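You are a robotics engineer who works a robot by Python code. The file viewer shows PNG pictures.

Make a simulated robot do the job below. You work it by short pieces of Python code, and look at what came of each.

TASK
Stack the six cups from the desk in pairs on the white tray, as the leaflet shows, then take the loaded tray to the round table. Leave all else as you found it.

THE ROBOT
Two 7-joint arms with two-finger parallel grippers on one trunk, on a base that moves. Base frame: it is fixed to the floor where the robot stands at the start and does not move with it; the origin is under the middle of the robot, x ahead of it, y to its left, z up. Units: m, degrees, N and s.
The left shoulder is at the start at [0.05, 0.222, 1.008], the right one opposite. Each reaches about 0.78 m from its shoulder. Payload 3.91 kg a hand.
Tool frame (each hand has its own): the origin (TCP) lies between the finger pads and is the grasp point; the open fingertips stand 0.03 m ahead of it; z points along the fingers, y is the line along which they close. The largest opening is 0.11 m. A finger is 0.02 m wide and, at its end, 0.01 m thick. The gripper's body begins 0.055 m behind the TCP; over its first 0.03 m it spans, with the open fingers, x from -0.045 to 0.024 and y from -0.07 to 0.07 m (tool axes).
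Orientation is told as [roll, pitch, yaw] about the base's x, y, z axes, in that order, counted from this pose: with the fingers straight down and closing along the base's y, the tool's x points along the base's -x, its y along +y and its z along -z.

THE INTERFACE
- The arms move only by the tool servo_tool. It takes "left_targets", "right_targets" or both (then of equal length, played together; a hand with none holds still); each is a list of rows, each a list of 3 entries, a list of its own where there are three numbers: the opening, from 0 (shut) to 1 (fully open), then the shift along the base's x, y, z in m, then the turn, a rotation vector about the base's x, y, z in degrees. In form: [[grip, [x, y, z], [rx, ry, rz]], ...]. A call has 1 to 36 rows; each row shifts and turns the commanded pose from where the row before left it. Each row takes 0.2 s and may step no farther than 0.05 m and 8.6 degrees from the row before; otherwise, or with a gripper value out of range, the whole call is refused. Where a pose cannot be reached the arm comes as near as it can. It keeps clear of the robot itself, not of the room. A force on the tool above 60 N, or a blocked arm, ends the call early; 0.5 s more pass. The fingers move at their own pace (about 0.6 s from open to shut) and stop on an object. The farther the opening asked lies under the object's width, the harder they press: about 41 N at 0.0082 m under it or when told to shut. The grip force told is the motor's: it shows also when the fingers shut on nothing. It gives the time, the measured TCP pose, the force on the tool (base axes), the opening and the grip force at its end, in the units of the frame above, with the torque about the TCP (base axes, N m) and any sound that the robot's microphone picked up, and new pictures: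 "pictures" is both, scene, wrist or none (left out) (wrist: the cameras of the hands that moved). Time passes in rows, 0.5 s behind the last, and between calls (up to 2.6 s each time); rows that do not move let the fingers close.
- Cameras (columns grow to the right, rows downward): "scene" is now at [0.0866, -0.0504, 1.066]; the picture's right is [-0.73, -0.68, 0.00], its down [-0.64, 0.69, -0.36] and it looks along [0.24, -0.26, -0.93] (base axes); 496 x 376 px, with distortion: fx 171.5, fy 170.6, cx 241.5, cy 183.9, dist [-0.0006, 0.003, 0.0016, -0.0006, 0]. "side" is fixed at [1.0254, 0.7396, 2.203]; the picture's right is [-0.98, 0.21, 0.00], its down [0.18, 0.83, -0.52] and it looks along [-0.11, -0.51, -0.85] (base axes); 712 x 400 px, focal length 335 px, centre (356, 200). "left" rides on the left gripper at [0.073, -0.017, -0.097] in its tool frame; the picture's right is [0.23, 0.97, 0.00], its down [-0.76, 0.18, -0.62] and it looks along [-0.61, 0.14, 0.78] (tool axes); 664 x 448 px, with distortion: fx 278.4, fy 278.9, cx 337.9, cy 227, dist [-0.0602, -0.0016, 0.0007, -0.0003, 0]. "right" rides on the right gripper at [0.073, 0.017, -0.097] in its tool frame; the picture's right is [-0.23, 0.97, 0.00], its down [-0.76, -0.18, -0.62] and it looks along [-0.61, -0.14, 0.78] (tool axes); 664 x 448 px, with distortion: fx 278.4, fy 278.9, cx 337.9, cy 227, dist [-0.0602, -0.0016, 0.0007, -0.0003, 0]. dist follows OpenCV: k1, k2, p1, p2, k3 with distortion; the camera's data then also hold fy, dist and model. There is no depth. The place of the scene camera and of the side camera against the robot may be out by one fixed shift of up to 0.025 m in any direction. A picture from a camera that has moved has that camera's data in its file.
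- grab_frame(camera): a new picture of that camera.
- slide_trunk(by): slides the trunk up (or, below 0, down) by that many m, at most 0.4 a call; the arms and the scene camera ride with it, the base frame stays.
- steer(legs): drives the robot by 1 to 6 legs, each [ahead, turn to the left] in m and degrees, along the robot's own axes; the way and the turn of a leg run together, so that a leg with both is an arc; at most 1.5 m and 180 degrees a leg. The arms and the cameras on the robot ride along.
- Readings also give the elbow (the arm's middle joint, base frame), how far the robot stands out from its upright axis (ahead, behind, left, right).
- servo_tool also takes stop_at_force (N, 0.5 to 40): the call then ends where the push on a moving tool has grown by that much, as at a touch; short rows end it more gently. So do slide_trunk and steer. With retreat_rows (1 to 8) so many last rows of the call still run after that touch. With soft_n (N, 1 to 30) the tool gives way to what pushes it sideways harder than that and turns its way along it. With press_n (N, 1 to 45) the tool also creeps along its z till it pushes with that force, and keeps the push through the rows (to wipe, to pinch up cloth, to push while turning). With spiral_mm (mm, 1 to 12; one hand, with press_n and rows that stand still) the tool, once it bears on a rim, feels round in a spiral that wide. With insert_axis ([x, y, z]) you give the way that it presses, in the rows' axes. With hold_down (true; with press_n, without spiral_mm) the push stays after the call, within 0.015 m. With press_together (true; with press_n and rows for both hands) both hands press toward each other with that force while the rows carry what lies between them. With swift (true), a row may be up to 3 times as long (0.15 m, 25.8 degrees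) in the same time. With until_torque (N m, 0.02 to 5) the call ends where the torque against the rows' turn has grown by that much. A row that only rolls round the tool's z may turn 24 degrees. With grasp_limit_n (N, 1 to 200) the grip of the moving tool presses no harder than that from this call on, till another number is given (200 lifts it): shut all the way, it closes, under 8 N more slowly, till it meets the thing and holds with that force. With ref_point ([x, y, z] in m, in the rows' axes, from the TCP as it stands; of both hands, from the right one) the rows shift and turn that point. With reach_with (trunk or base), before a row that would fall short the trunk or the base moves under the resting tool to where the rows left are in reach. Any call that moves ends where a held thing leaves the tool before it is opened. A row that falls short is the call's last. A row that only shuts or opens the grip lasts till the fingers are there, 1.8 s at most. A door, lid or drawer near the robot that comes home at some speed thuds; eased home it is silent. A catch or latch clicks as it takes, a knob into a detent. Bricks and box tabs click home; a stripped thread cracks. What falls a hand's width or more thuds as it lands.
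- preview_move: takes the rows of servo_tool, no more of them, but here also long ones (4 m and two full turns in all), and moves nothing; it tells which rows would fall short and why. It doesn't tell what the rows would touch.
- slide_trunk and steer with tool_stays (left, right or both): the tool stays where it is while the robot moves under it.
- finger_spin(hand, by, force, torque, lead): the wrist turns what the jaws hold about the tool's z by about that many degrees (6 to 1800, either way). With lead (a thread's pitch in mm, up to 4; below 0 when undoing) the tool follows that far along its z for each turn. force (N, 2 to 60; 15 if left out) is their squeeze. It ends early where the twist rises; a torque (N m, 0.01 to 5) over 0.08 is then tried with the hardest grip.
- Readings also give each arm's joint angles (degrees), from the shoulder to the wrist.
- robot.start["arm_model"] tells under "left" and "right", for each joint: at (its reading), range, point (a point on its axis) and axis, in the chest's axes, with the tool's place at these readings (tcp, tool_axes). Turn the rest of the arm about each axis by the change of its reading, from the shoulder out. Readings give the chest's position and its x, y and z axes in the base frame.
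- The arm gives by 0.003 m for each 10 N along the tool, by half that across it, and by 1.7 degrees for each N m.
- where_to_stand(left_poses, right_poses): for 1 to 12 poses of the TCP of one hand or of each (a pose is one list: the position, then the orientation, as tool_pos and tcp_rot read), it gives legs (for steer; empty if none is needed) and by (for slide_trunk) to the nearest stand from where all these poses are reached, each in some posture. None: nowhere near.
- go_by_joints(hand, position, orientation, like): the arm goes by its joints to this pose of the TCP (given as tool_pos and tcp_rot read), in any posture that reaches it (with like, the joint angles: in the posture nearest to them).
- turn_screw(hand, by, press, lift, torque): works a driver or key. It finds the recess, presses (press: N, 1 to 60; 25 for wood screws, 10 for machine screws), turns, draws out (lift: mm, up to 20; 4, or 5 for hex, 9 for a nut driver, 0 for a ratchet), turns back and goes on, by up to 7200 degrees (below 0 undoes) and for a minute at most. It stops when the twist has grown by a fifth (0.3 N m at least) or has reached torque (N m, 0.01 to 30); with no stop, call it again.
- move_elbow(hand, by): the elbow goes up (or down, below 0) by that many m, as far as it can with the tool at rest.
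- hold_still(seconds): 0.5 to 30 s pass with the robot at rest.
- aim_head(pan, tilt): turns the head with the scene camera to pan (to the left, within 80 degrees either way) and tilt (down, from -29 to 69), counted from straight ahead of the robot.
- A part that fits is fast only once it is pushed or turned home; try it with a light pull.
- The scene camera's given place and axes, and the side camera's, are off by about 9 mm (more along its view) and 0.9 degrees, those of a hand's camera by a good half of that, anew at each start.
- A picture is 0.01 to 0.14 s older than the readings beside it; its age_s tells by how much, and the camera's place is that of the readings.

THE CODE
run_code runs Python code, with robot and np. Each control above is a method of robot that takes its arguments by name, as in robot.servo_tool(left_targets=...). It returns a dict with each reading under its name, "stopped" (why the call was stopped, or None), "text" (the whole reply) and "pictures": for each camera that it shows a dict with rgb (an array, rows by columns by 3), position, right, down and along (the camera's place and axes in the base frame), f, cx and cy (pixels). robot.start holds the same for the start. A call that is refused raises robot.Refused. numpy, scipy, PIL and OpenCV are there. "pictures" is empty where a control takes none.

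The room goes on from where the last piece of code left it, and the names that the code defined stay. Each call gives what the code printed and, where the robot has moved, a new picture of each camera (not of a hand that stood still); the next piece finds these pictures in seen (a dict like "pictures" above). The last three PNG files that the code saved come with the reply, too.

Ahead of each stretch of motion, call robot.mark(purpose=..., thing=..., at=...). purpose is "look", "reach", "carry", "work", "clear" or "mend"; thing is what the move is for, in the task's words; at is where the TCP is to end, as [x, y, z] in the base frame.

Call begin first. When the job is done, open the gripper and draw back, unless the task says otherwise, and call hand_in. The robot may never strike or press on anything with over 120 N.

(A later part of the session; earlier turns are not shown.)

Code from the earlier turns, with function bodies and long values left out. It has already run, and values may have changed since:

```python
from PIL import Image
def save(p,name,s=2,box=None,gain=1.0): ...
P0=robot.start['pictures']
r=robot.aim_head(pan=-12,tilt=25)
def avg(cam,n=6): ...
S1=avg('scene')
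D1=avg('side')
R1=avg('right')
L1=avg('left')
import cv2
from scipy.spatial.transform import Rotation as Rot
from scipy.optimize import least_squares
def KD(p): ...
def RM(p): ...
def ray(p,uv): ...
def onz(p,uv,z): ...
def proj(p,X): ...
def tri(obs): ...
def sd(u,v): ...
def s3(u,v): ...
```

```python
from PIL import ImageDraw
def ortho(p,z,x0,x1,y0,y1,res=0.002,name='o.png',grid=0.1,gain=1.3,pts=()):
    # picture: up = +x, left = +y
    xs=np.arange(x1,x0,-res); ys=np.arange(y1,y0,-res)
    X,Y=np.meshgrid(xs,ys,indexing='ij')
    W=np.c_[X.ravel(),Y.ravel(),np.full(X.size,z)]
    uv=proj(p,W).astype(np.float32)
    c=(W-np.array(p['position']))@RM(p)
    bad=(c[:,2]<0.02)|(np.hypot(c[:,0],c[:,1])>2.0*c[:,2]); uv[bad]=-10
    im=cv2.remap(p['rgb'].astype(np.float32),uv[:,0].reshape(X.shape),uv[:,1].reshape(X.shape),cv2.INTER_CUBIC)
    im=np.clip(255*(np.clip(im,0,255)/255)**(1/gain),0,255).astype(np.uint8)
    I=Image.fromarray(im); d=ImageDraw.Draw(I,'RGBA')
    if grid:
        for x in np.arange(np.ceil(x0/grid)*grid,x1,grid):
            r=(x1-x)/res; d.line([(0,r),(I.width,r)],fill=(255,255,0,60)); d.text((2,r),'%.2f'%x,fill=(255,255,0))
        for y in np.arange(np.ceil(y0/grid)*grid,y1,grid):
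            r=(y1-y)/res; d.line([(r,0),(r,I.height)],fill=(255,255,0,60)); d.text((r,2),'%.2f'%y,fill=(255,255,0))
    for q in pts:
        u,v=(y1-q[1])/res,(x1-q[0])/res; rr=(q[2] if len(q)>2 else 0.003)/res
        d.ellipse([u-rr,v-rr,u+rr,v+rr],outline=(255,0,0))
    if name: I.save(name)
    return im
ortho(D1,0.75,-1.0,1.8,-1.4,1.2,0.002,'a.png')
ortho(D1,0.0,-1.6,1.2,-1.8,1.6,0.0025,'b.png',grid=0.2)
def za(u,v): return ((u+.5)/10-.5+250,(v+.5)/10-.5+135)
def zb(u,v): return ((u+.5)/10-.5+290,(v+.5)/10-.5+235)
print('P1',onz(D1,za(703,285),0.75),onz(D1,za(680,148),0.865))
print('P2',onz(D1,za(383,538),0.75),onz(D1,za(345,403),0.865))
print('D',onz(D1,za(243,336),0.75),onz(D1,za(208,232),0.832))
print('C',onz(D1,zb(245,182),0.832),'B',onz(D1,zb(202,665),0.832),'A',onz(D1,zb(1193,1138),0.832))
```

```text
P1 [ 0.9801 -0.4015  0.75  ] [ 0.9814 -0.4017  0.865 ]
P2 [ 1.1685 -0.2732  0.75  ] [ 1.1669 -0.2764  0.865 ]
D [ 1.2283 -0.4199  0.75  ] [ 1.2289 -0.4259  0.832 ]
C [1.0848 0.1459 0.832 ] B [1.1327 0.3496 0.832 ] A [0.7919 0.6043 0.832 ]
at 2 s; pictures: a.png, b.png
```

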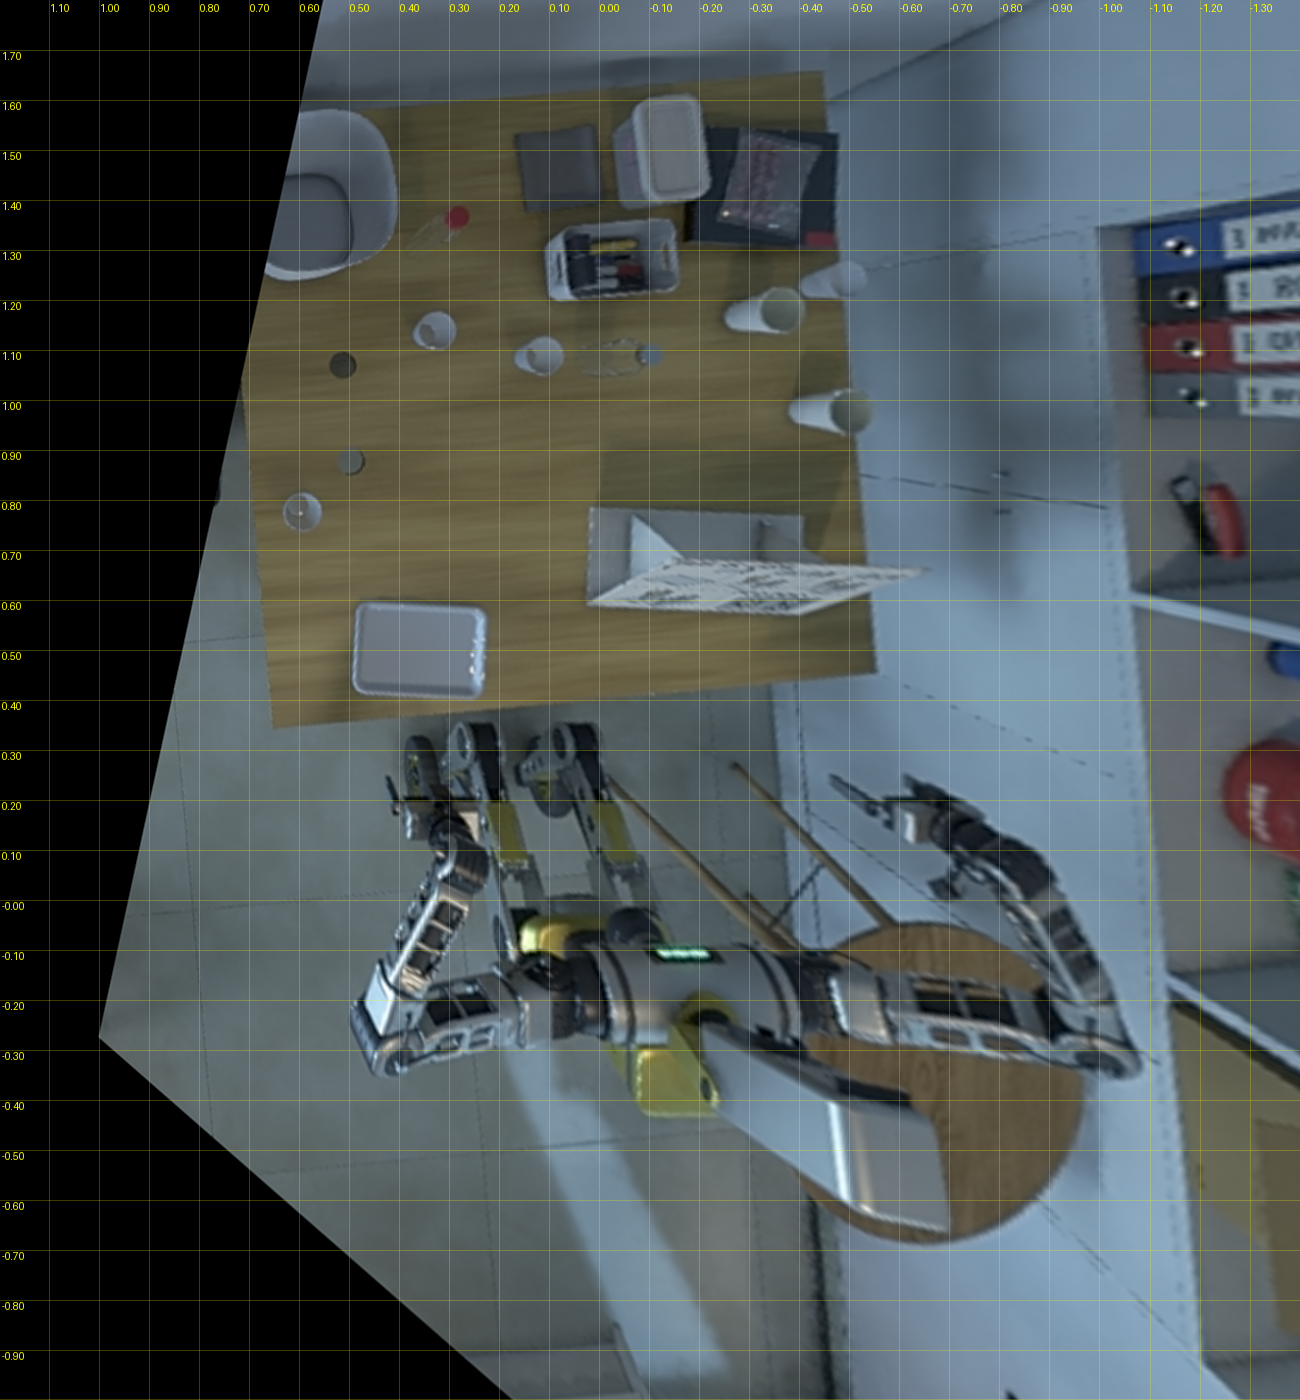

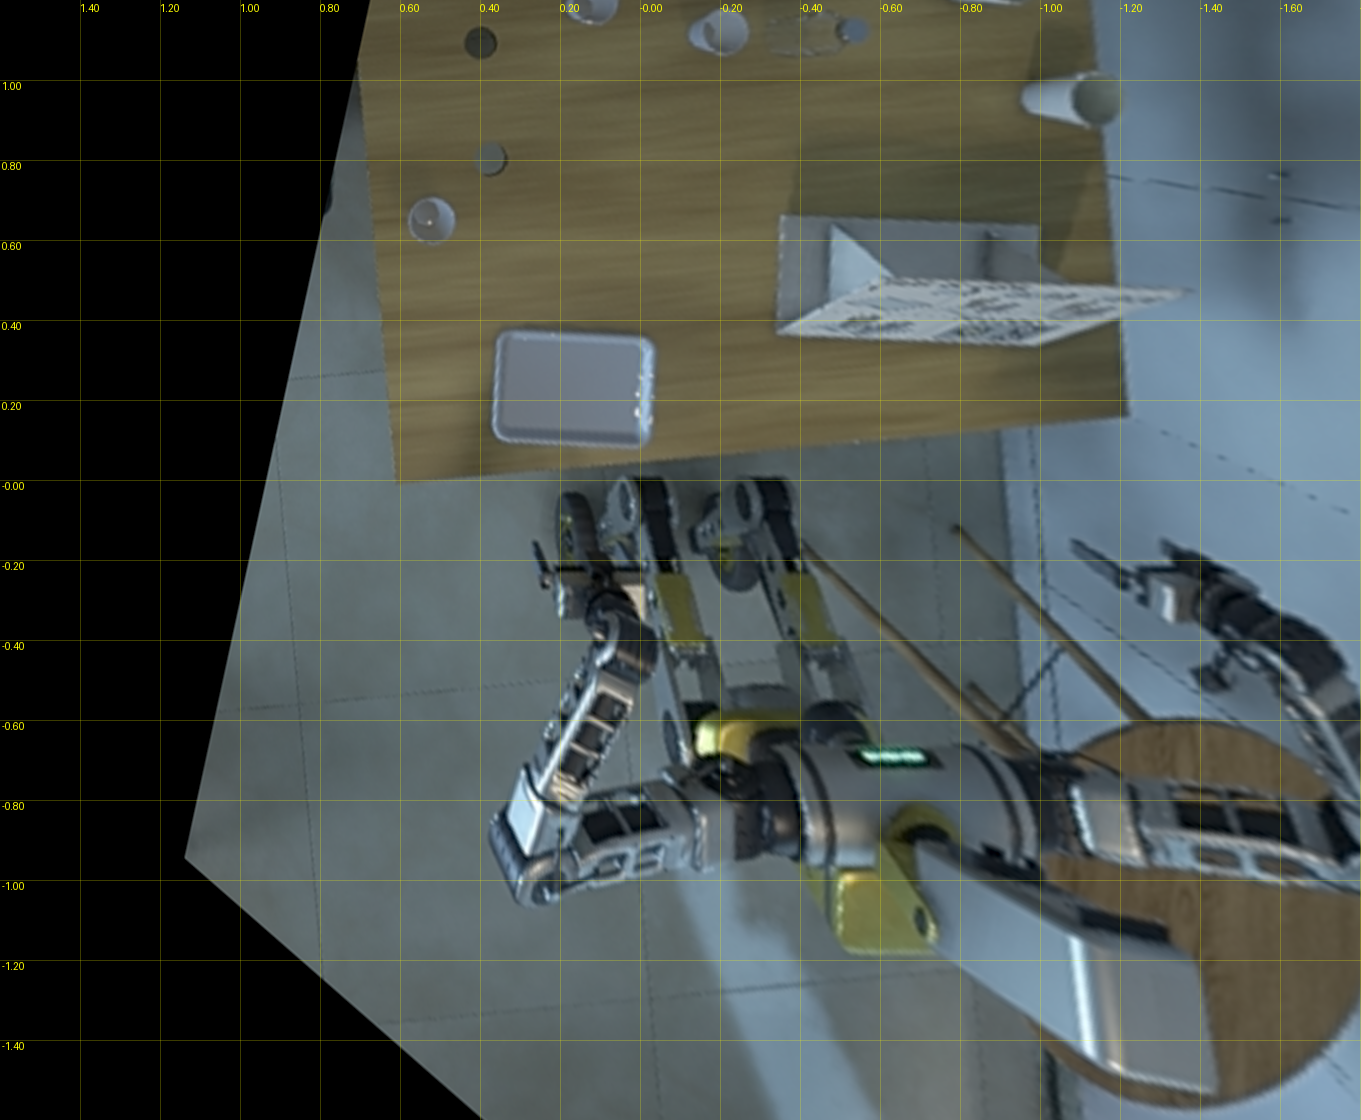

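```python
R0=np.diag([-1.,1,-1])
def R_from(rpy): return Rot.from_euler('xyz',rpy,degrees=True).as_matrix()@R0
def rpy_of(R): return Rot.from_matrix(R@R0.T).as_euler('xyz',degrees=True)
def Rtool(az,el,camup=True):
    # fingers point to azimuth az, el degrees below level; closing line level
    a,e=np.radians([az,el])
    z=np.array([np.cos(a)*np.cos(e),np.sin(a)*np.cos(e),-np.sin(e)])
    y=np.array([-np.sin(a),np.cos(a),0.])
    if camup: y=-y
    return np.c_[np.cross(y,z),y,z]
CUP=dict(A=(0.792,0.604),B=(1.133,0.350),C=(1.085,0.146),D=(1.229,-0.423),P1=(0.981,-0.402),P2=(1.168,-0.275))
for n,c in CUP.items():
  for az,el in [(5,30),(10,45),(5,90)]:
    pose=list(c)+[0.82 if n[0]!='P' else 0.85]+list(map(float,rpy_of(Rtool(az,el))))
    for h in ('left','right'):
        try:
            q=robot.where_to_stand(**{h+'_poses':[pose]})
            print(n,az,el,h,q['text'][:300])
        except Exception as e: print(n,h,e)
```

```text
A 5 30 left legs: [[0.0, 56.3], [0.2704, 0.0], [0.0, -56.3]]
by: 0.0
A 5 30 right legs: [[0.0, 81.9], [0.5303, 0.0], [0.0, -51.9]]
by: 0.0
A 10 45 left legs: [[0.0, 45.0], [0.2121, 0.0], [0.0, -60.0]]
by: 0.0
A 10 45 right legs: [[0.0, 63.4], [0.3354, 0.0], [0.0, -3.4]]
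by: 0.0
A 5 90 left legs: [[0.0, 68.2], [0.4039, 0.0], [0.0, -128.2]]
by: 0.0
A 5 90 right legs: [[0.0, 72.9], [1.0201, 0.0], [0.0, -72.9]]
by: 0.0
B 5 30 left legs: None
by: None
B 5 30 right legs: None
by: None
B 10 45 left legs: None
by: None
B 10 45 right legs: None
by: None
B 5 90 left legs: None
by: None
B 5 90 right legs: None
by: None
C 5 30 left legs: [[0.0, 26.6], [0.1677, 0.0], [0.0, -86.6]]
by: -0.1
C 5 30 right legs: [[0.0, 45.0], [0.2121, 0.0], [0.0, 15.0]]
by: -0.1
C 10 45 left legs: None
by: None
C 10 45 right legs: None
by: None
C 5 90 left legs: None
by: None
C 5 90 right legs: None
by: None
D 5 30 left legs: None
by: None
D 5 30 right legs: None
by: None
D 10 45 left legs: None
by: None
D 10 45 right legs: None
by: None
D 5 90 left legs: None
by: None
D 5 90 right legs: None
by: None
P1 5 30 left legs: [[0.0, -56.3], [0.2704, 0.0], [0.0, -33.7]]
by: 0.0
P1 5 30 right legs: [[0.0, -56.3], [0.2704, 0.0], [0.0, 116.3]]
by: 0.0
P1 10 45 left legs: [[0.0, -56.3], [0.2704, 0.0], [0.0, -33.7]]
by: 0.0
P1 10 45 right legs: [[0.0, -56.3], [0.2704, 0.0], [0.0, 116.3]]
by: 0.0
P1 5 90 left legs: None
by: None
P1 5 90 right legs: None
by: None
P2 5 30 left legs: None
by: None
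P2 5 30 right legs: None
by: None
P2 10 45 left legs: None
by: None
P2 10 45 right legs: None
by: None
P2 5 90 left legs: None
by: None
P2 5 90 right legs: None
by: None
at 2 s; pictures: scene, side
```

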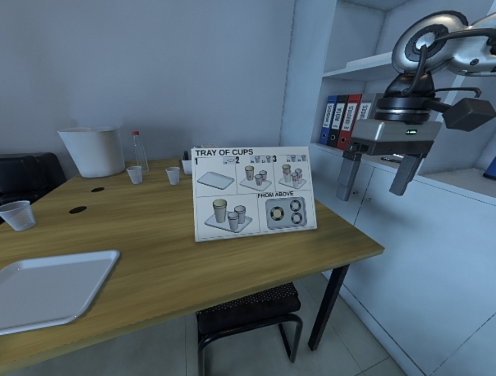

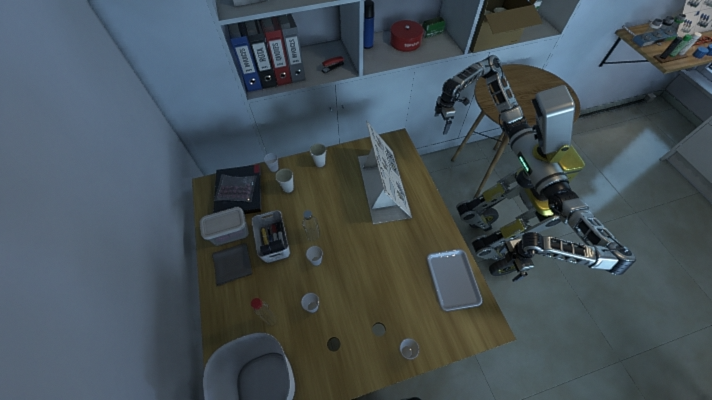

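```python
def overlay(p,name,s,box,lines=(),pts=(),gain=1.4):
    a=np.clip(255*(np.clip(p['rgb'],0,255)/255.)**(1/gain),0,255).astype(np.uint8)
    im=Image.fromarray(a).crop(box); im=im.resize((int(im.width*s),int(im.height*s)),Image.LANCZOS)
    d=ImageDraw.Draw(im)
    f=lambda X:[((u-box[0]+.5)*s-.5,(v-box[1]+.5)*s-.5) for u,v in np.atleast_2d(proj(p,X))]
    for L in lines: d.line(f(L),fill=(255,0,0),width=1)
    for X in pts:
        (u,v),=f(X); d.ellipse([u-3,v-3,u+3,v+3],outline=(0,255,0))
    im.save(name)
st=robot.start
pts=[st['left_tool_pos'],st['right_tool_pos'],st['left_elbow'],st['right_elbow'],[0.05,0.222,1.008],[0.05,-0.222,1.008],[0,0,0],[0,0,1.0075],[0,0,0.75],[0,0,0.5]]
overlay(D1,'a.png',7,(430,60,640,300),lines=[[[0,0,0],[0,0,1.2]],[[0,-0.2,0],[0,0.2,0]],[[-0.2,0,0],[0.2,0,0]]],pts=pts,gain=1.7)
O=np.array([0.459,-0.546]); th=np.arctan2(0.093,0.9957)
Rd=np.array([[np.cos(th),-np.sin(th)],[np.sin(th),np.cos(th)]])
def uv(X): return (np.array(X)[...,:2]-O)@Rd
def xy(U): return np.array(U)@Rd.T+O
print('desk leg foot',onz(S1,s3(938,1050),0),uv(onz(S1,s3(938,1050),0)),onz(P0['scene'],(236,158),0))
print('stool foot R',uv(onz(S1,s3(878,1088),0)),onz(P0['scene'],(225,170),0),uv(onz(P0['scene'],(225,170),0)))
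print('stool top R',tri([(S1,s3(900,960)),(R1,(334,108))]))
print('cab floor',uv(onz(S1,[s3(1025,895),s3(1240,1120)],0)))
save(S1,'b.png',7,(170,230,400,376),1.9)
save(L1,'c.png',2,None,1.9)
```

```text
desk leg foot [ 0.5191 -0.4726  0.    ] [0.0667 0.0675] [ 0.5237 -0.4656  0.    ]
stool foot R [0.0558 0.1915] [ 0.5145 -0.346   0.    ] [0.0738 0.194 ]
stool top R (array([ 0.5253, -0.354 ,  0.3097]), [0.0036, 0.0036])
cab floor [[ 0.2275 -0.2812]
 [-0.1378 -0.3279]]
at 2 s; pictures: a.png, b.png, c.png
```

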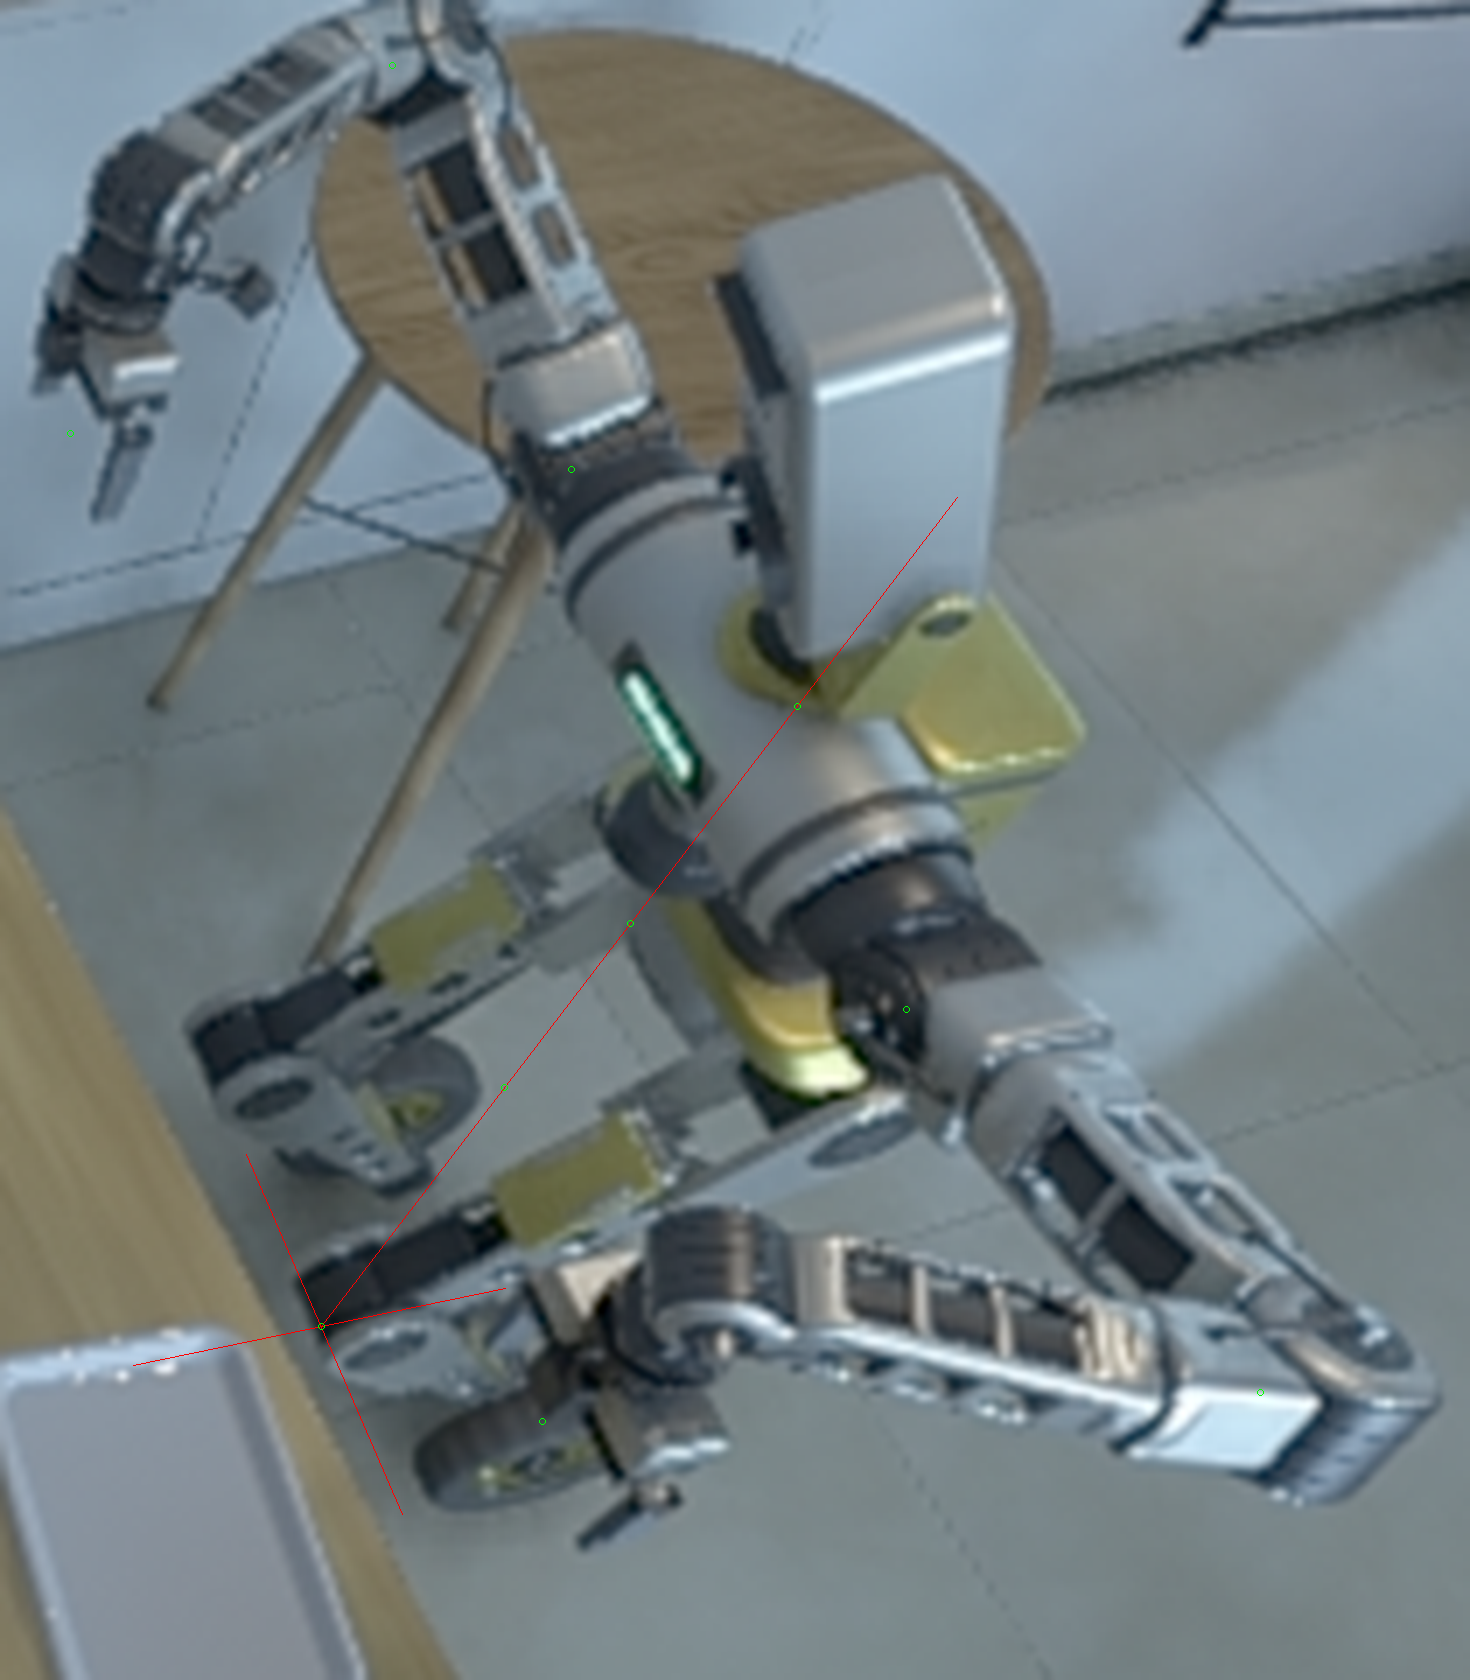

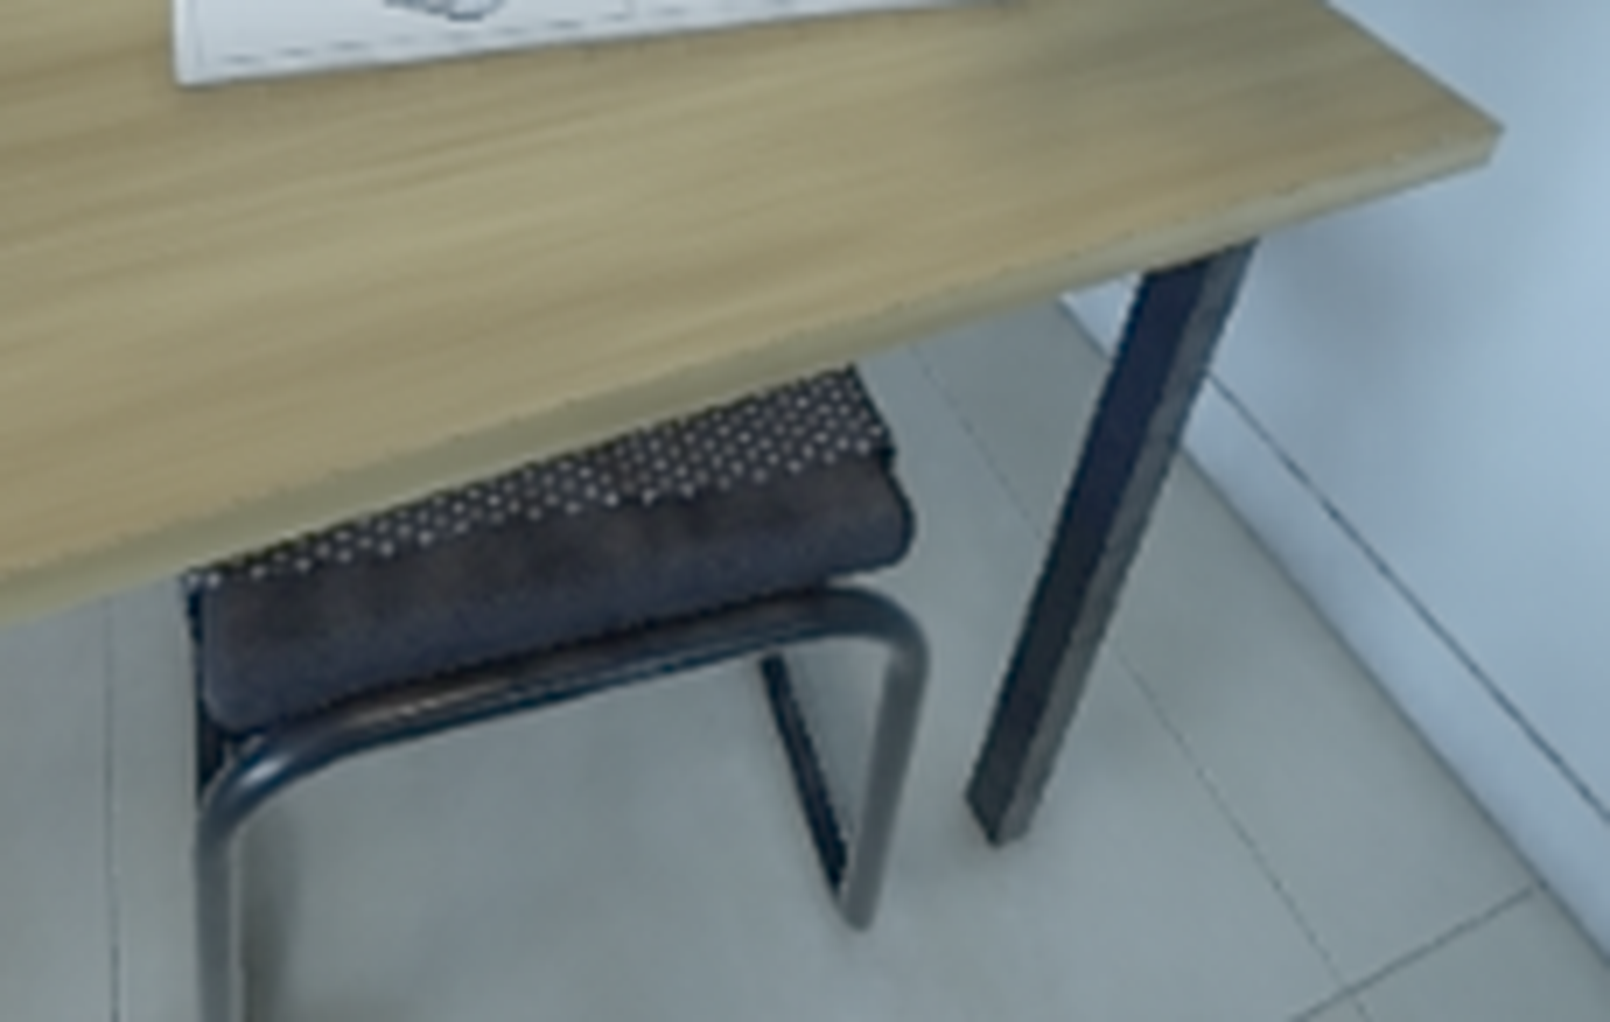

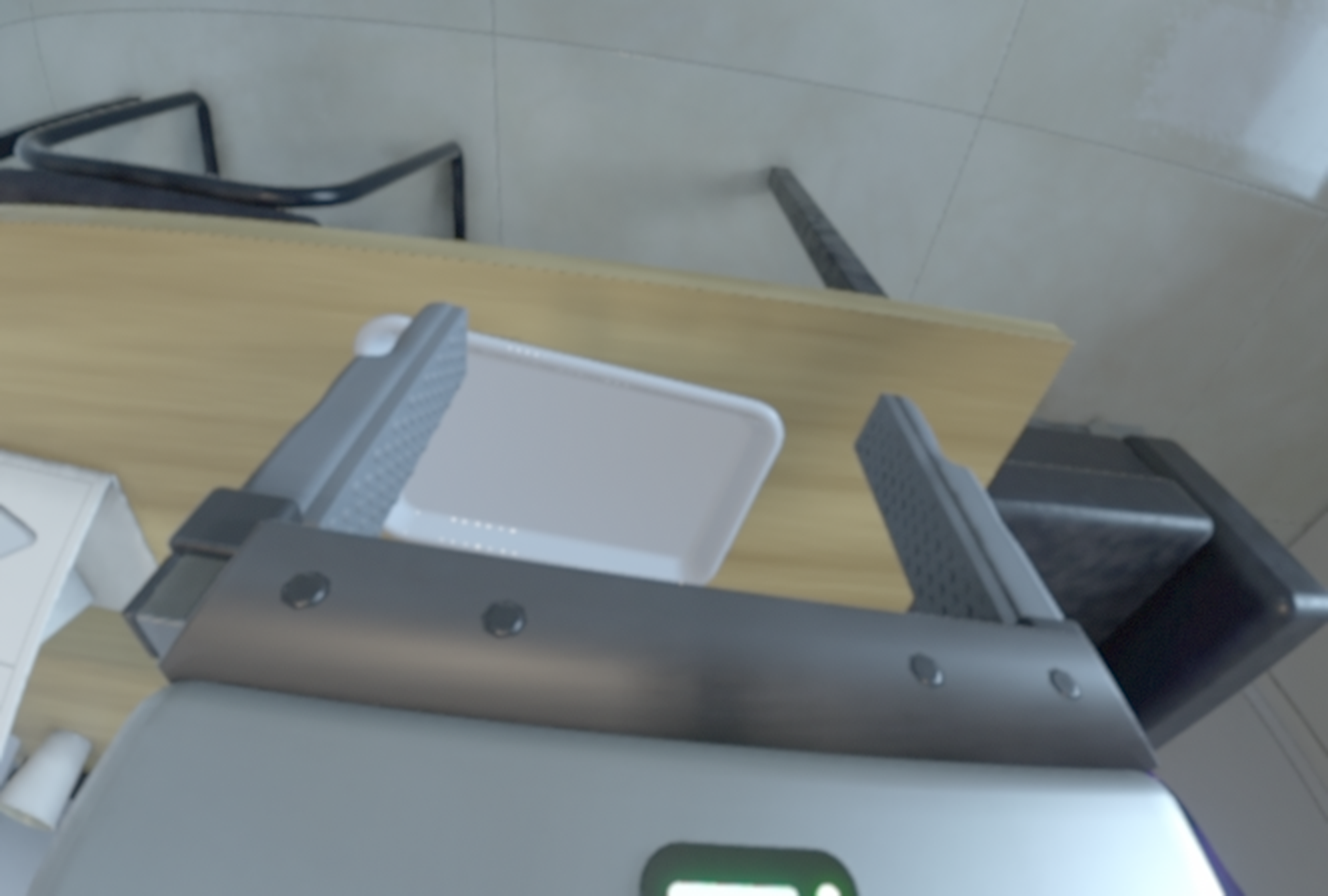

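```python
def z7(u,v): return ((u+.5)/7-.5+430,(v+.5)/7-.5+60)
def pair(a,b,label):
    # two points that differ in y only
    def f(q):
        return np.r_[proj(D1,[q[0],q[1],q[3]])-z7(*a),proj(D1,[q[0],q[2],q[3]])-z7(*b), 3*(q[1]+q[2]-off)]
    s=least_squares(f,[0,0.2,-0.2,0.3]); print(label,s.x,s.fun)
off=0.05
for z in (0.08,0.1,0.125): print('wheel',z,onz(D1,[z7(535,1462),z7(410,1105),z7(415,1465)],z))
for z in (0.25,0.3,0.35,0.4): print('knee',z,onz(D1,[z7(385,1348),z7(272,1100),z7(305,1290),z7(200,1035)],z))
for z in (0.5,0.55,0.6,0.65,0.7): print('hip',z,onz(D1,[z7(862,1140),z7(815,1075)],z))
for z in (0.8,0.9,1.0): print('pack',z,onz(D1,[z7(1080,735),z7(985,600)],z))
def l2(u,v): return ((u+.5)/2-.5,(v+.5)/2-.5)
print('stool feet',uv(onz(L1,[l2(195,95),l2(455,147)],0.01)))
print('desk leg L',uv(onz(L1,[l2(776,170)],0.0)))
print('armchair',uv(onz(L1,[l2(1040,425),l2(1150,440)],0.0)),uv(onz(L1,[l2(1040,425),l2(1150,440)],0.1)))
for n,c in CUP.items(): print(n,uv(c))
print('leaflet',uv([[0.598,0.025],[0.59,-0.40],[0.726,-0.396],[0.744,0.015],[0.785,0.02],[0.77,-0.405]]))
print('bottle',uv(onz(D1,sd(530,495),0.75)))
```

```text
wheel 0.08 [[-0.1057  0.1984  0.08  ]
 [-0.1485 -0.184   0.08  ]
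 [ 0.0062  0.1772  0.08  ]]
wheel 0.1 [[-0.0951  0.2035  0.1   ]
 [-0.1374 -0.1753  0.1   ]
 [ 0.0158  0.1825  0.1   ]]
wheel 0.125 [[-0.0818  0.2099  0.125 ]
 [-0.1236 -0.1644  0.125 ]
 [ 0.0278  0.1891  0.125 ]]
knee 0.25 [[ 0.069   0.1152  0.25  ]
 [ 0.0711 -0.1427  0.25  ]
 [ 0.1168  0.0474  0.25  ]
 [ 0.1117 -0.2244  0.25  ]]
knee 0.3 [[ 0.0934  0.1311  0.3   ]
 [ 0.0956 -0.1201  0.3   ]
 [ 0.1401  0.0651  0.3   ]
 [ 0.135  -0.1997  0.3   ]]
knee 0.35 [[ 0.1179  0.1471  0.35  ]
 [ 0.12   -0.0976  0.35  ]
 [ 0.1633  0.0828  0.35  ]
 [ 0.1584 -0.1751  0.35  ]]
knee 0.4 [[ 0.1424  0.1631  0.4   ]
 [ 0.1444 -0.075   0.4   ]
 [ 0.1866  0.1005  0.4   ]
 [ 0.1818 -0.1504  0.4   ]]
hip 0.5 [[-0.2643  0.1074  0.5   ]
 [-0.2572  0.0436  0.5   ]]
hip 0.55 [[-0.2264  0.126   0.55  ]
 [-0.2195  0.064   0.55  ]]
hip 0.6 [[-0.1886  0.1445  0.6   ]
 [-0.1819  0.0845  0.6   ]]
hip 0.65 [[-0.1507  0.1631  0.65  ]
 [-0.1442  0.1049  0.65  ]]
hip 0.7 [[-0.1128  0.1817  0.7   ]
 [-0.1066  0.1253  0.7   ]]
pack 0.8 [[-0.3719 -0.0588  0.8   ]
 [-0.3732 -0.1935  0.8   ]]
pack 0.9 [[-0.2723 -0.0019  0.9   ]
 [-0.2735 -0.127   0.9   ]]
pack 1.0 [[-0.1727  0.055   1.    ]
 [-0.1738 -0.0605  1.    ]]
stool feet [[0.0607 0.1628]
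 [0.1045 0.5983]]
desk leg L [0.0723 1.1419]
armchair [[0.5112 1.8945]
 [0.5118 2.207 ]] [[0.4519 1.803 ]
 [0.4524 2.0855]]
A [0.4385 1.114 ]
B [0.7544 0.8294]
C [0.6876 0.6308]
D [0.7781 0.0509]
P1 [0.5331 0.0948]
P2 [0.7311 0.2039]
leaflet [[0.1915 0.5556]
 [0.144  0.1332]
 [0.2798 0.1245]
 [0.3359 0.5321]
 [0.3772 0.5332]
 [0.3228 0.1115]]
bottle [0.6727 0.4955]
at 2 s; pictures: none, as the robot has not moved
```

```python
import time
AM=robot.start['arm_model']
def fk(h,q,chest=(0,0,1.0075),hd=0.):
    m=AM[h]; R=np.eye(3); t=np.zeros(3); P=[]; A=[]
    for i in range(7):
        p=np.array(m['point'][i]); a=np.array(m['axis'][i]); a=a/np.linalg.norm(a)
        P.append(R@p+t); A.append(R@a)
        Ri=Rot.from_rotvec(a*np.radians(q[i]-m['at'][i])).as_matrix()
        t=t+R@(p-Ri@p); R=R@Ri
    tcp=R@np.array(m['tcp'])+t; T=R@np.array(m['tool_axes']).T
    C=Rot.from_euler('z',hd,degrees=True).as_matrix(); c=np.array(chest)
    return C@tcp+c, C@T, np.array(P)@C.T+c, np.array(A)@C.T
for h in ('left','right'):
    for q in ([0,0,0,0,0,0,0],[90,0,0,0,0,0,0],[0,0,0,90,0,0,0]):
        p,T,P,A=fk(h,q); print(h,q,p,'x',T[:,0],'z',T[:,2],'elb',P[3],'wr',P[5])
q=robot.preview_move(left_targets=[[1,[0.2,0,0],[0,-45,0]]])
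print(q)
```

```text
left [0, 0, 0, 0, 0, 0, 0] [0.05   0.2223 0.2318] x [-1.     -0.0001  0.0001] z [-0.0001  0.0002 -1.    ] elb [0.07   0.2222 0.7098] wr [0.05   0.2222 0.4218]
left [90, 0, 0, 0, 0, 0, 0] [0.8257 0.2223 1.0075] x [-0.0001 -0.0001 -1.    ] z [ 1.      0.0002 -0.0001] elb [0.3477 0.2222 1.0275] wr [0.6357 0.2222 1.0075]
left [0, 0, 0, 90, 0, 0, 0] [0.548  0.2222 0.6898] x [-0.0001 -0.0001 -1.    ] z [ 1.      0.     -0.0001] elb [0.07   0.2222 0.7098] wr [0.358  0.2222 0.6898]
right [0, 0, 0, 0, 0, 0, 0] [ 0.05   -0.2221  0.2319] x [-1.     -0.0002  0.    ] z [-0. -0. -1.] elb [ 0.07   -0.2222  0.7099] wr [ 0.0499 -0.2221  0.4219]
right [90, 0, 0, 0, 0, 0, 0] [ 0.8256 -0.2221  1.0075] x [-0.     -0.0002 -1.    ] z [ 1. -0. -0.] elb [ 0.3476 -0.2222  1.0275] wr [ 0.6356 -0.2221  1.0074]
right [0, 0, 0, 90, 0, 0, 0] [ 0.548  -0.2221  0.6899] x [-0.     -0.0001 -1.    ] z [ 1.  0. -0.] elb [ 0.07   -0.2222  0.7099] wr [ 0.358  -0.2221  0.6899]
{'stopped': None, 'text': 'every row is in reach', 'every row is in reach': '', 'pictures': {}}
at 2 s; pictures: scene, side
```

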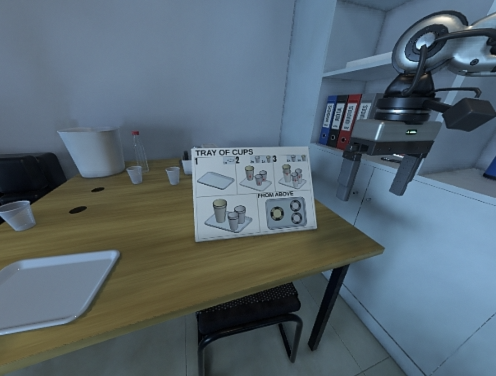

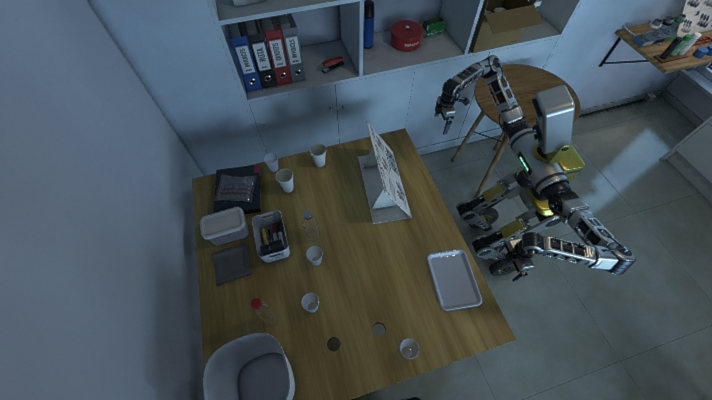

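```python
robot.mark(purpose="look", thing="round table", at=[0.388,-0.3086,1.0288])
r=robot.aim_head(pan=-80,tilt=35); S2=avg('scene',4)
robot.mark(purpose="look", thing="white tray and cups", at=[0.3395,0.3973,0.9436])
r=robot.aim_head(pan=38,tilt=35); S3=avg('scene',4)
save(S2,'a.png',3,None,1.5); save(S3,'b.png',3,None,1.5)
```

```text
at 6 s; pictures: scene, side, a.png, b.png
```

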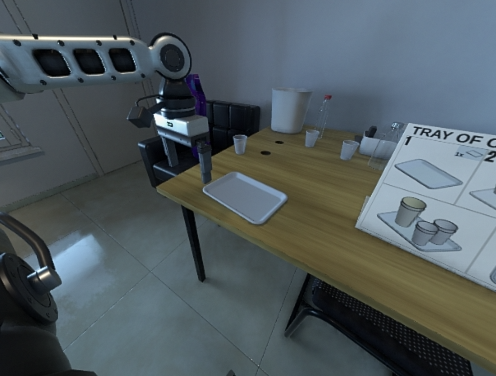

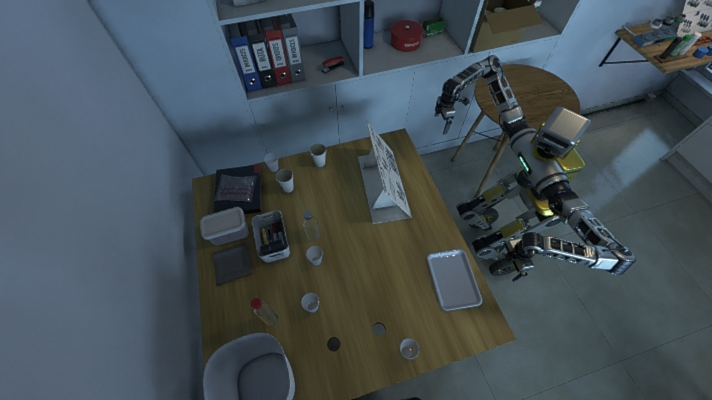

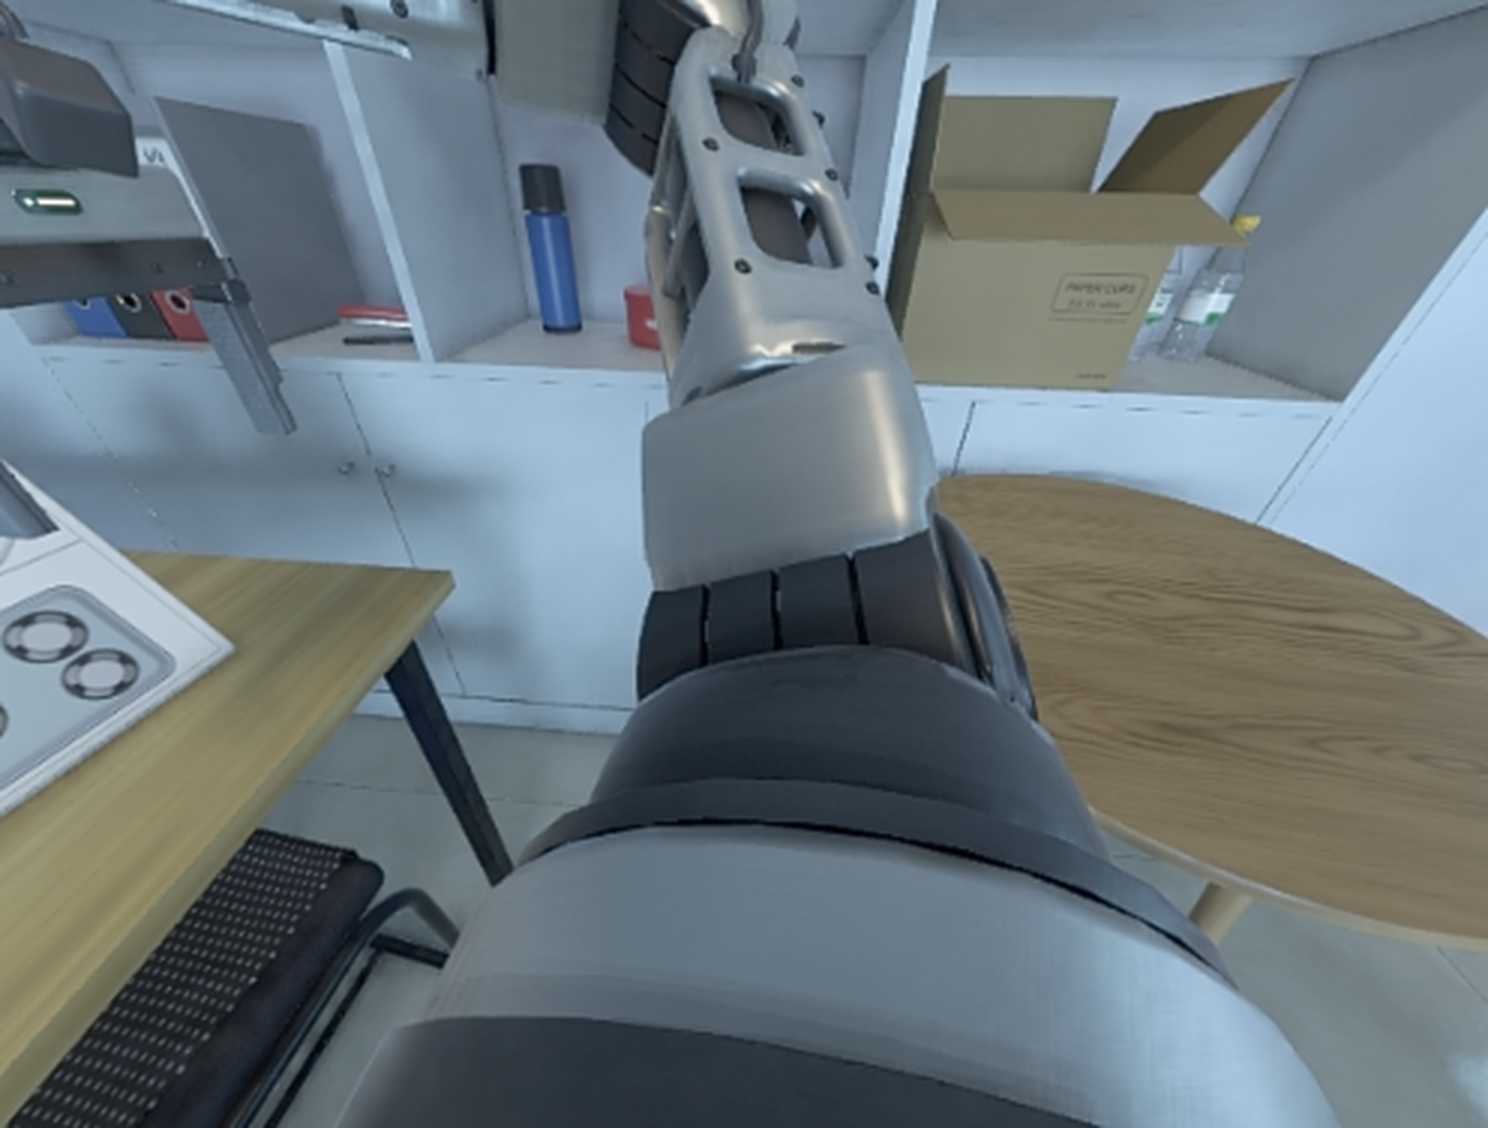

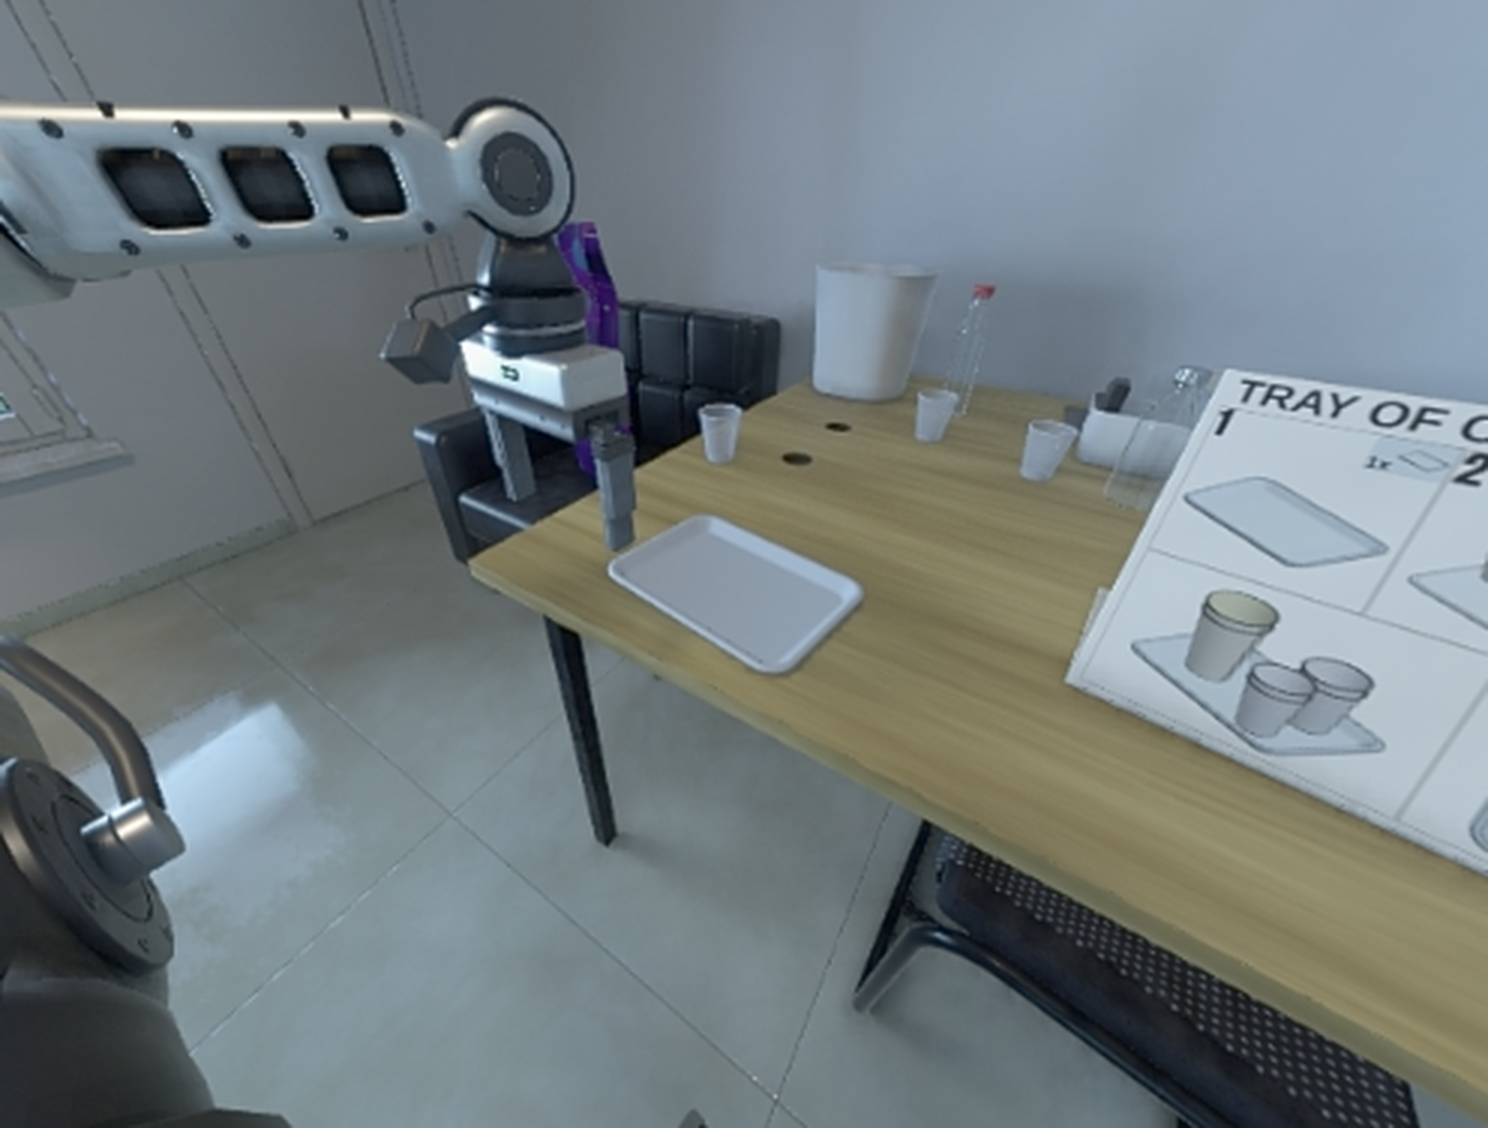

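```python
def rb(u,v): return (663-((u+.5)/4-.5),447-((v+.5)/4-.5+20))
def und(p,pts):
    K,d=KD(p); return cv2.undistortPointsIter(np.array(pts,float).reshape(-1,1,2),K,d,None,None,(3,50,1e-9)).reshape(-1,2)
def isect(a,b,c,d):
    h=lambda p:np.r_[p,1]; x=np.cross(np.cross(h(a),h(b)),np.cross(h(c),h(d))); return x[:2]/x[2]
E=und(R1,[rb(*a) for a in [(930,571),(1240,535),(1281,575),(1300,755),(1265,794),(980,834),(934,800),(889,615)]])
cs=np.array([isect(E[6],E[7],E[0],E[1]),isect(E[0],E[1],E[2],E[3]),isect(E[2],E[3],E[4],E[5]),isect(E[4],E[5],E[6],E[7])],np.float32)
H=cv2.getPerspectiveTransform(cs,np.float32([[-.13,.095],[.13,.095],[.13,-.095],[-.13,-.095]]))
f=lambda pts:cv2.perspectiveTransform(und(R1,[rb(*a) for a in pts]).reshape(-1,1,2),H).reshape(-1,2)
print(f([(1014,701),(1189,621),(1203,730),(949,704),(1079,697),(1135,625),(1242,617)]))
a=ortho(S3,0.768,0.3,0.7,0.15,0.6,0.0005,'a.png',grid=0.05)
b=ortho(L1,0.768,0.3,0.7,0.15,0.6,0.0005,'b.png',grid=0.05)
c=ortho(D1,0.768,0.3,0.7,0.15,0.6,0.0005,'c.png',grid=0.05)
def s2(u,v): return ((u+.5)/4-.5+400,(v+.5)/4-.5)
for z in (0.65,0.7,0.75,0.8):
    from numpy.linalg import lstsq
    out=[]
    for p,pts in ((D1,[s2(*a) for a in [(300,360),(330,435),(380,485),(450,257),(560,275),(660,335),(720,420),(705,485)]]),(S2,[s3(*a) for a in [(950,480),(1050,475),(1160,491),(1260,524),(1380,579),(1480,635),(1100,815),(1220,875),(1350,918),(1470,938)]])):
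        X=onz(p,pts,z)[:,:2]; s=lstsq(np.c_[2*X,np.ones(len(X))],(X**2).sum(1),rcond=None)[0]; out.append((s[:2],np.sqrt(s[2]+s[0]**2+s[1]**2)))
    print(z,out)
print('armchair',uv(onz(S3,s3(457,558),0.0)),uv(onz(S3,s3(457,558),0.08)))
print('stool foot L',uv(onz(S3,s3(862,1005),0.0)),'desk leg',uv(onz(S3,s3(607,846),0.0)))
print('cab floor',uv(onz(S2,[s3(370,718),s3(600,735)],0)),'door bottom',uv(onz(S2,[s3(464,695)],0.08)))
print('cab top',tri([(S2,s3(430,365)),(D1,s2(262,217))]),'knob',tri([(S2,s3(345,467)),(S1,s3(1063,578))]))
```

```text
[[-0.0619 -0.    ]
 [ 0.0639  0.0406]
 [ 0.0631 -0.0392]
 [-0.105   0.0038]
 [-0.0181 -0.0032]
 [ 0.0274  0.0424]
 [ 0.1002  0.0389]]
0.65 [(array([-0.4609, -0.7412]), np.float64(0.33875920753259786)), (array([-0.4217, -0.7779]), np.float64(0.4016360664069825))]
0.7 [(array([-0.4131, -0.6935]), np.float64(0.3278526007221462)), (array([-0.3707, -0.7082]), np.float64(0.3592604527324739))]
0.75 [(array([-0.3652, -0.6459]), np.float64(0.31694599391169687)), (array([-0.3198, -0.6385]), np.float64(0.31688483905796766))]
0.8 [(array([-0.3174, -0.5982]), np.float64(0.30603938710124484)), (array([-0.2689, -0.5688]), np.float64(0.27450922538345907))]
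armchair [0.5141 2.3438] [0.4585 2.223 ]
stool foot L [0.0888 0.6012] desk leg [0.0471 1.142 ]
cab floor [[ 0.6369 -0.312 ]
 [ 0.0251 -0.3092]] door bottom [ 0.3744 -0.3419]
cab top (array([ 0.2655, -0.461 ,  1.133 ]), [0.1138, 0.1138]) knob (array([ 0.8068, -0.7602,  0.7463]), [0.0141, 0.0141])
at 6 s; pictures: a.png, b.png, c.png
```

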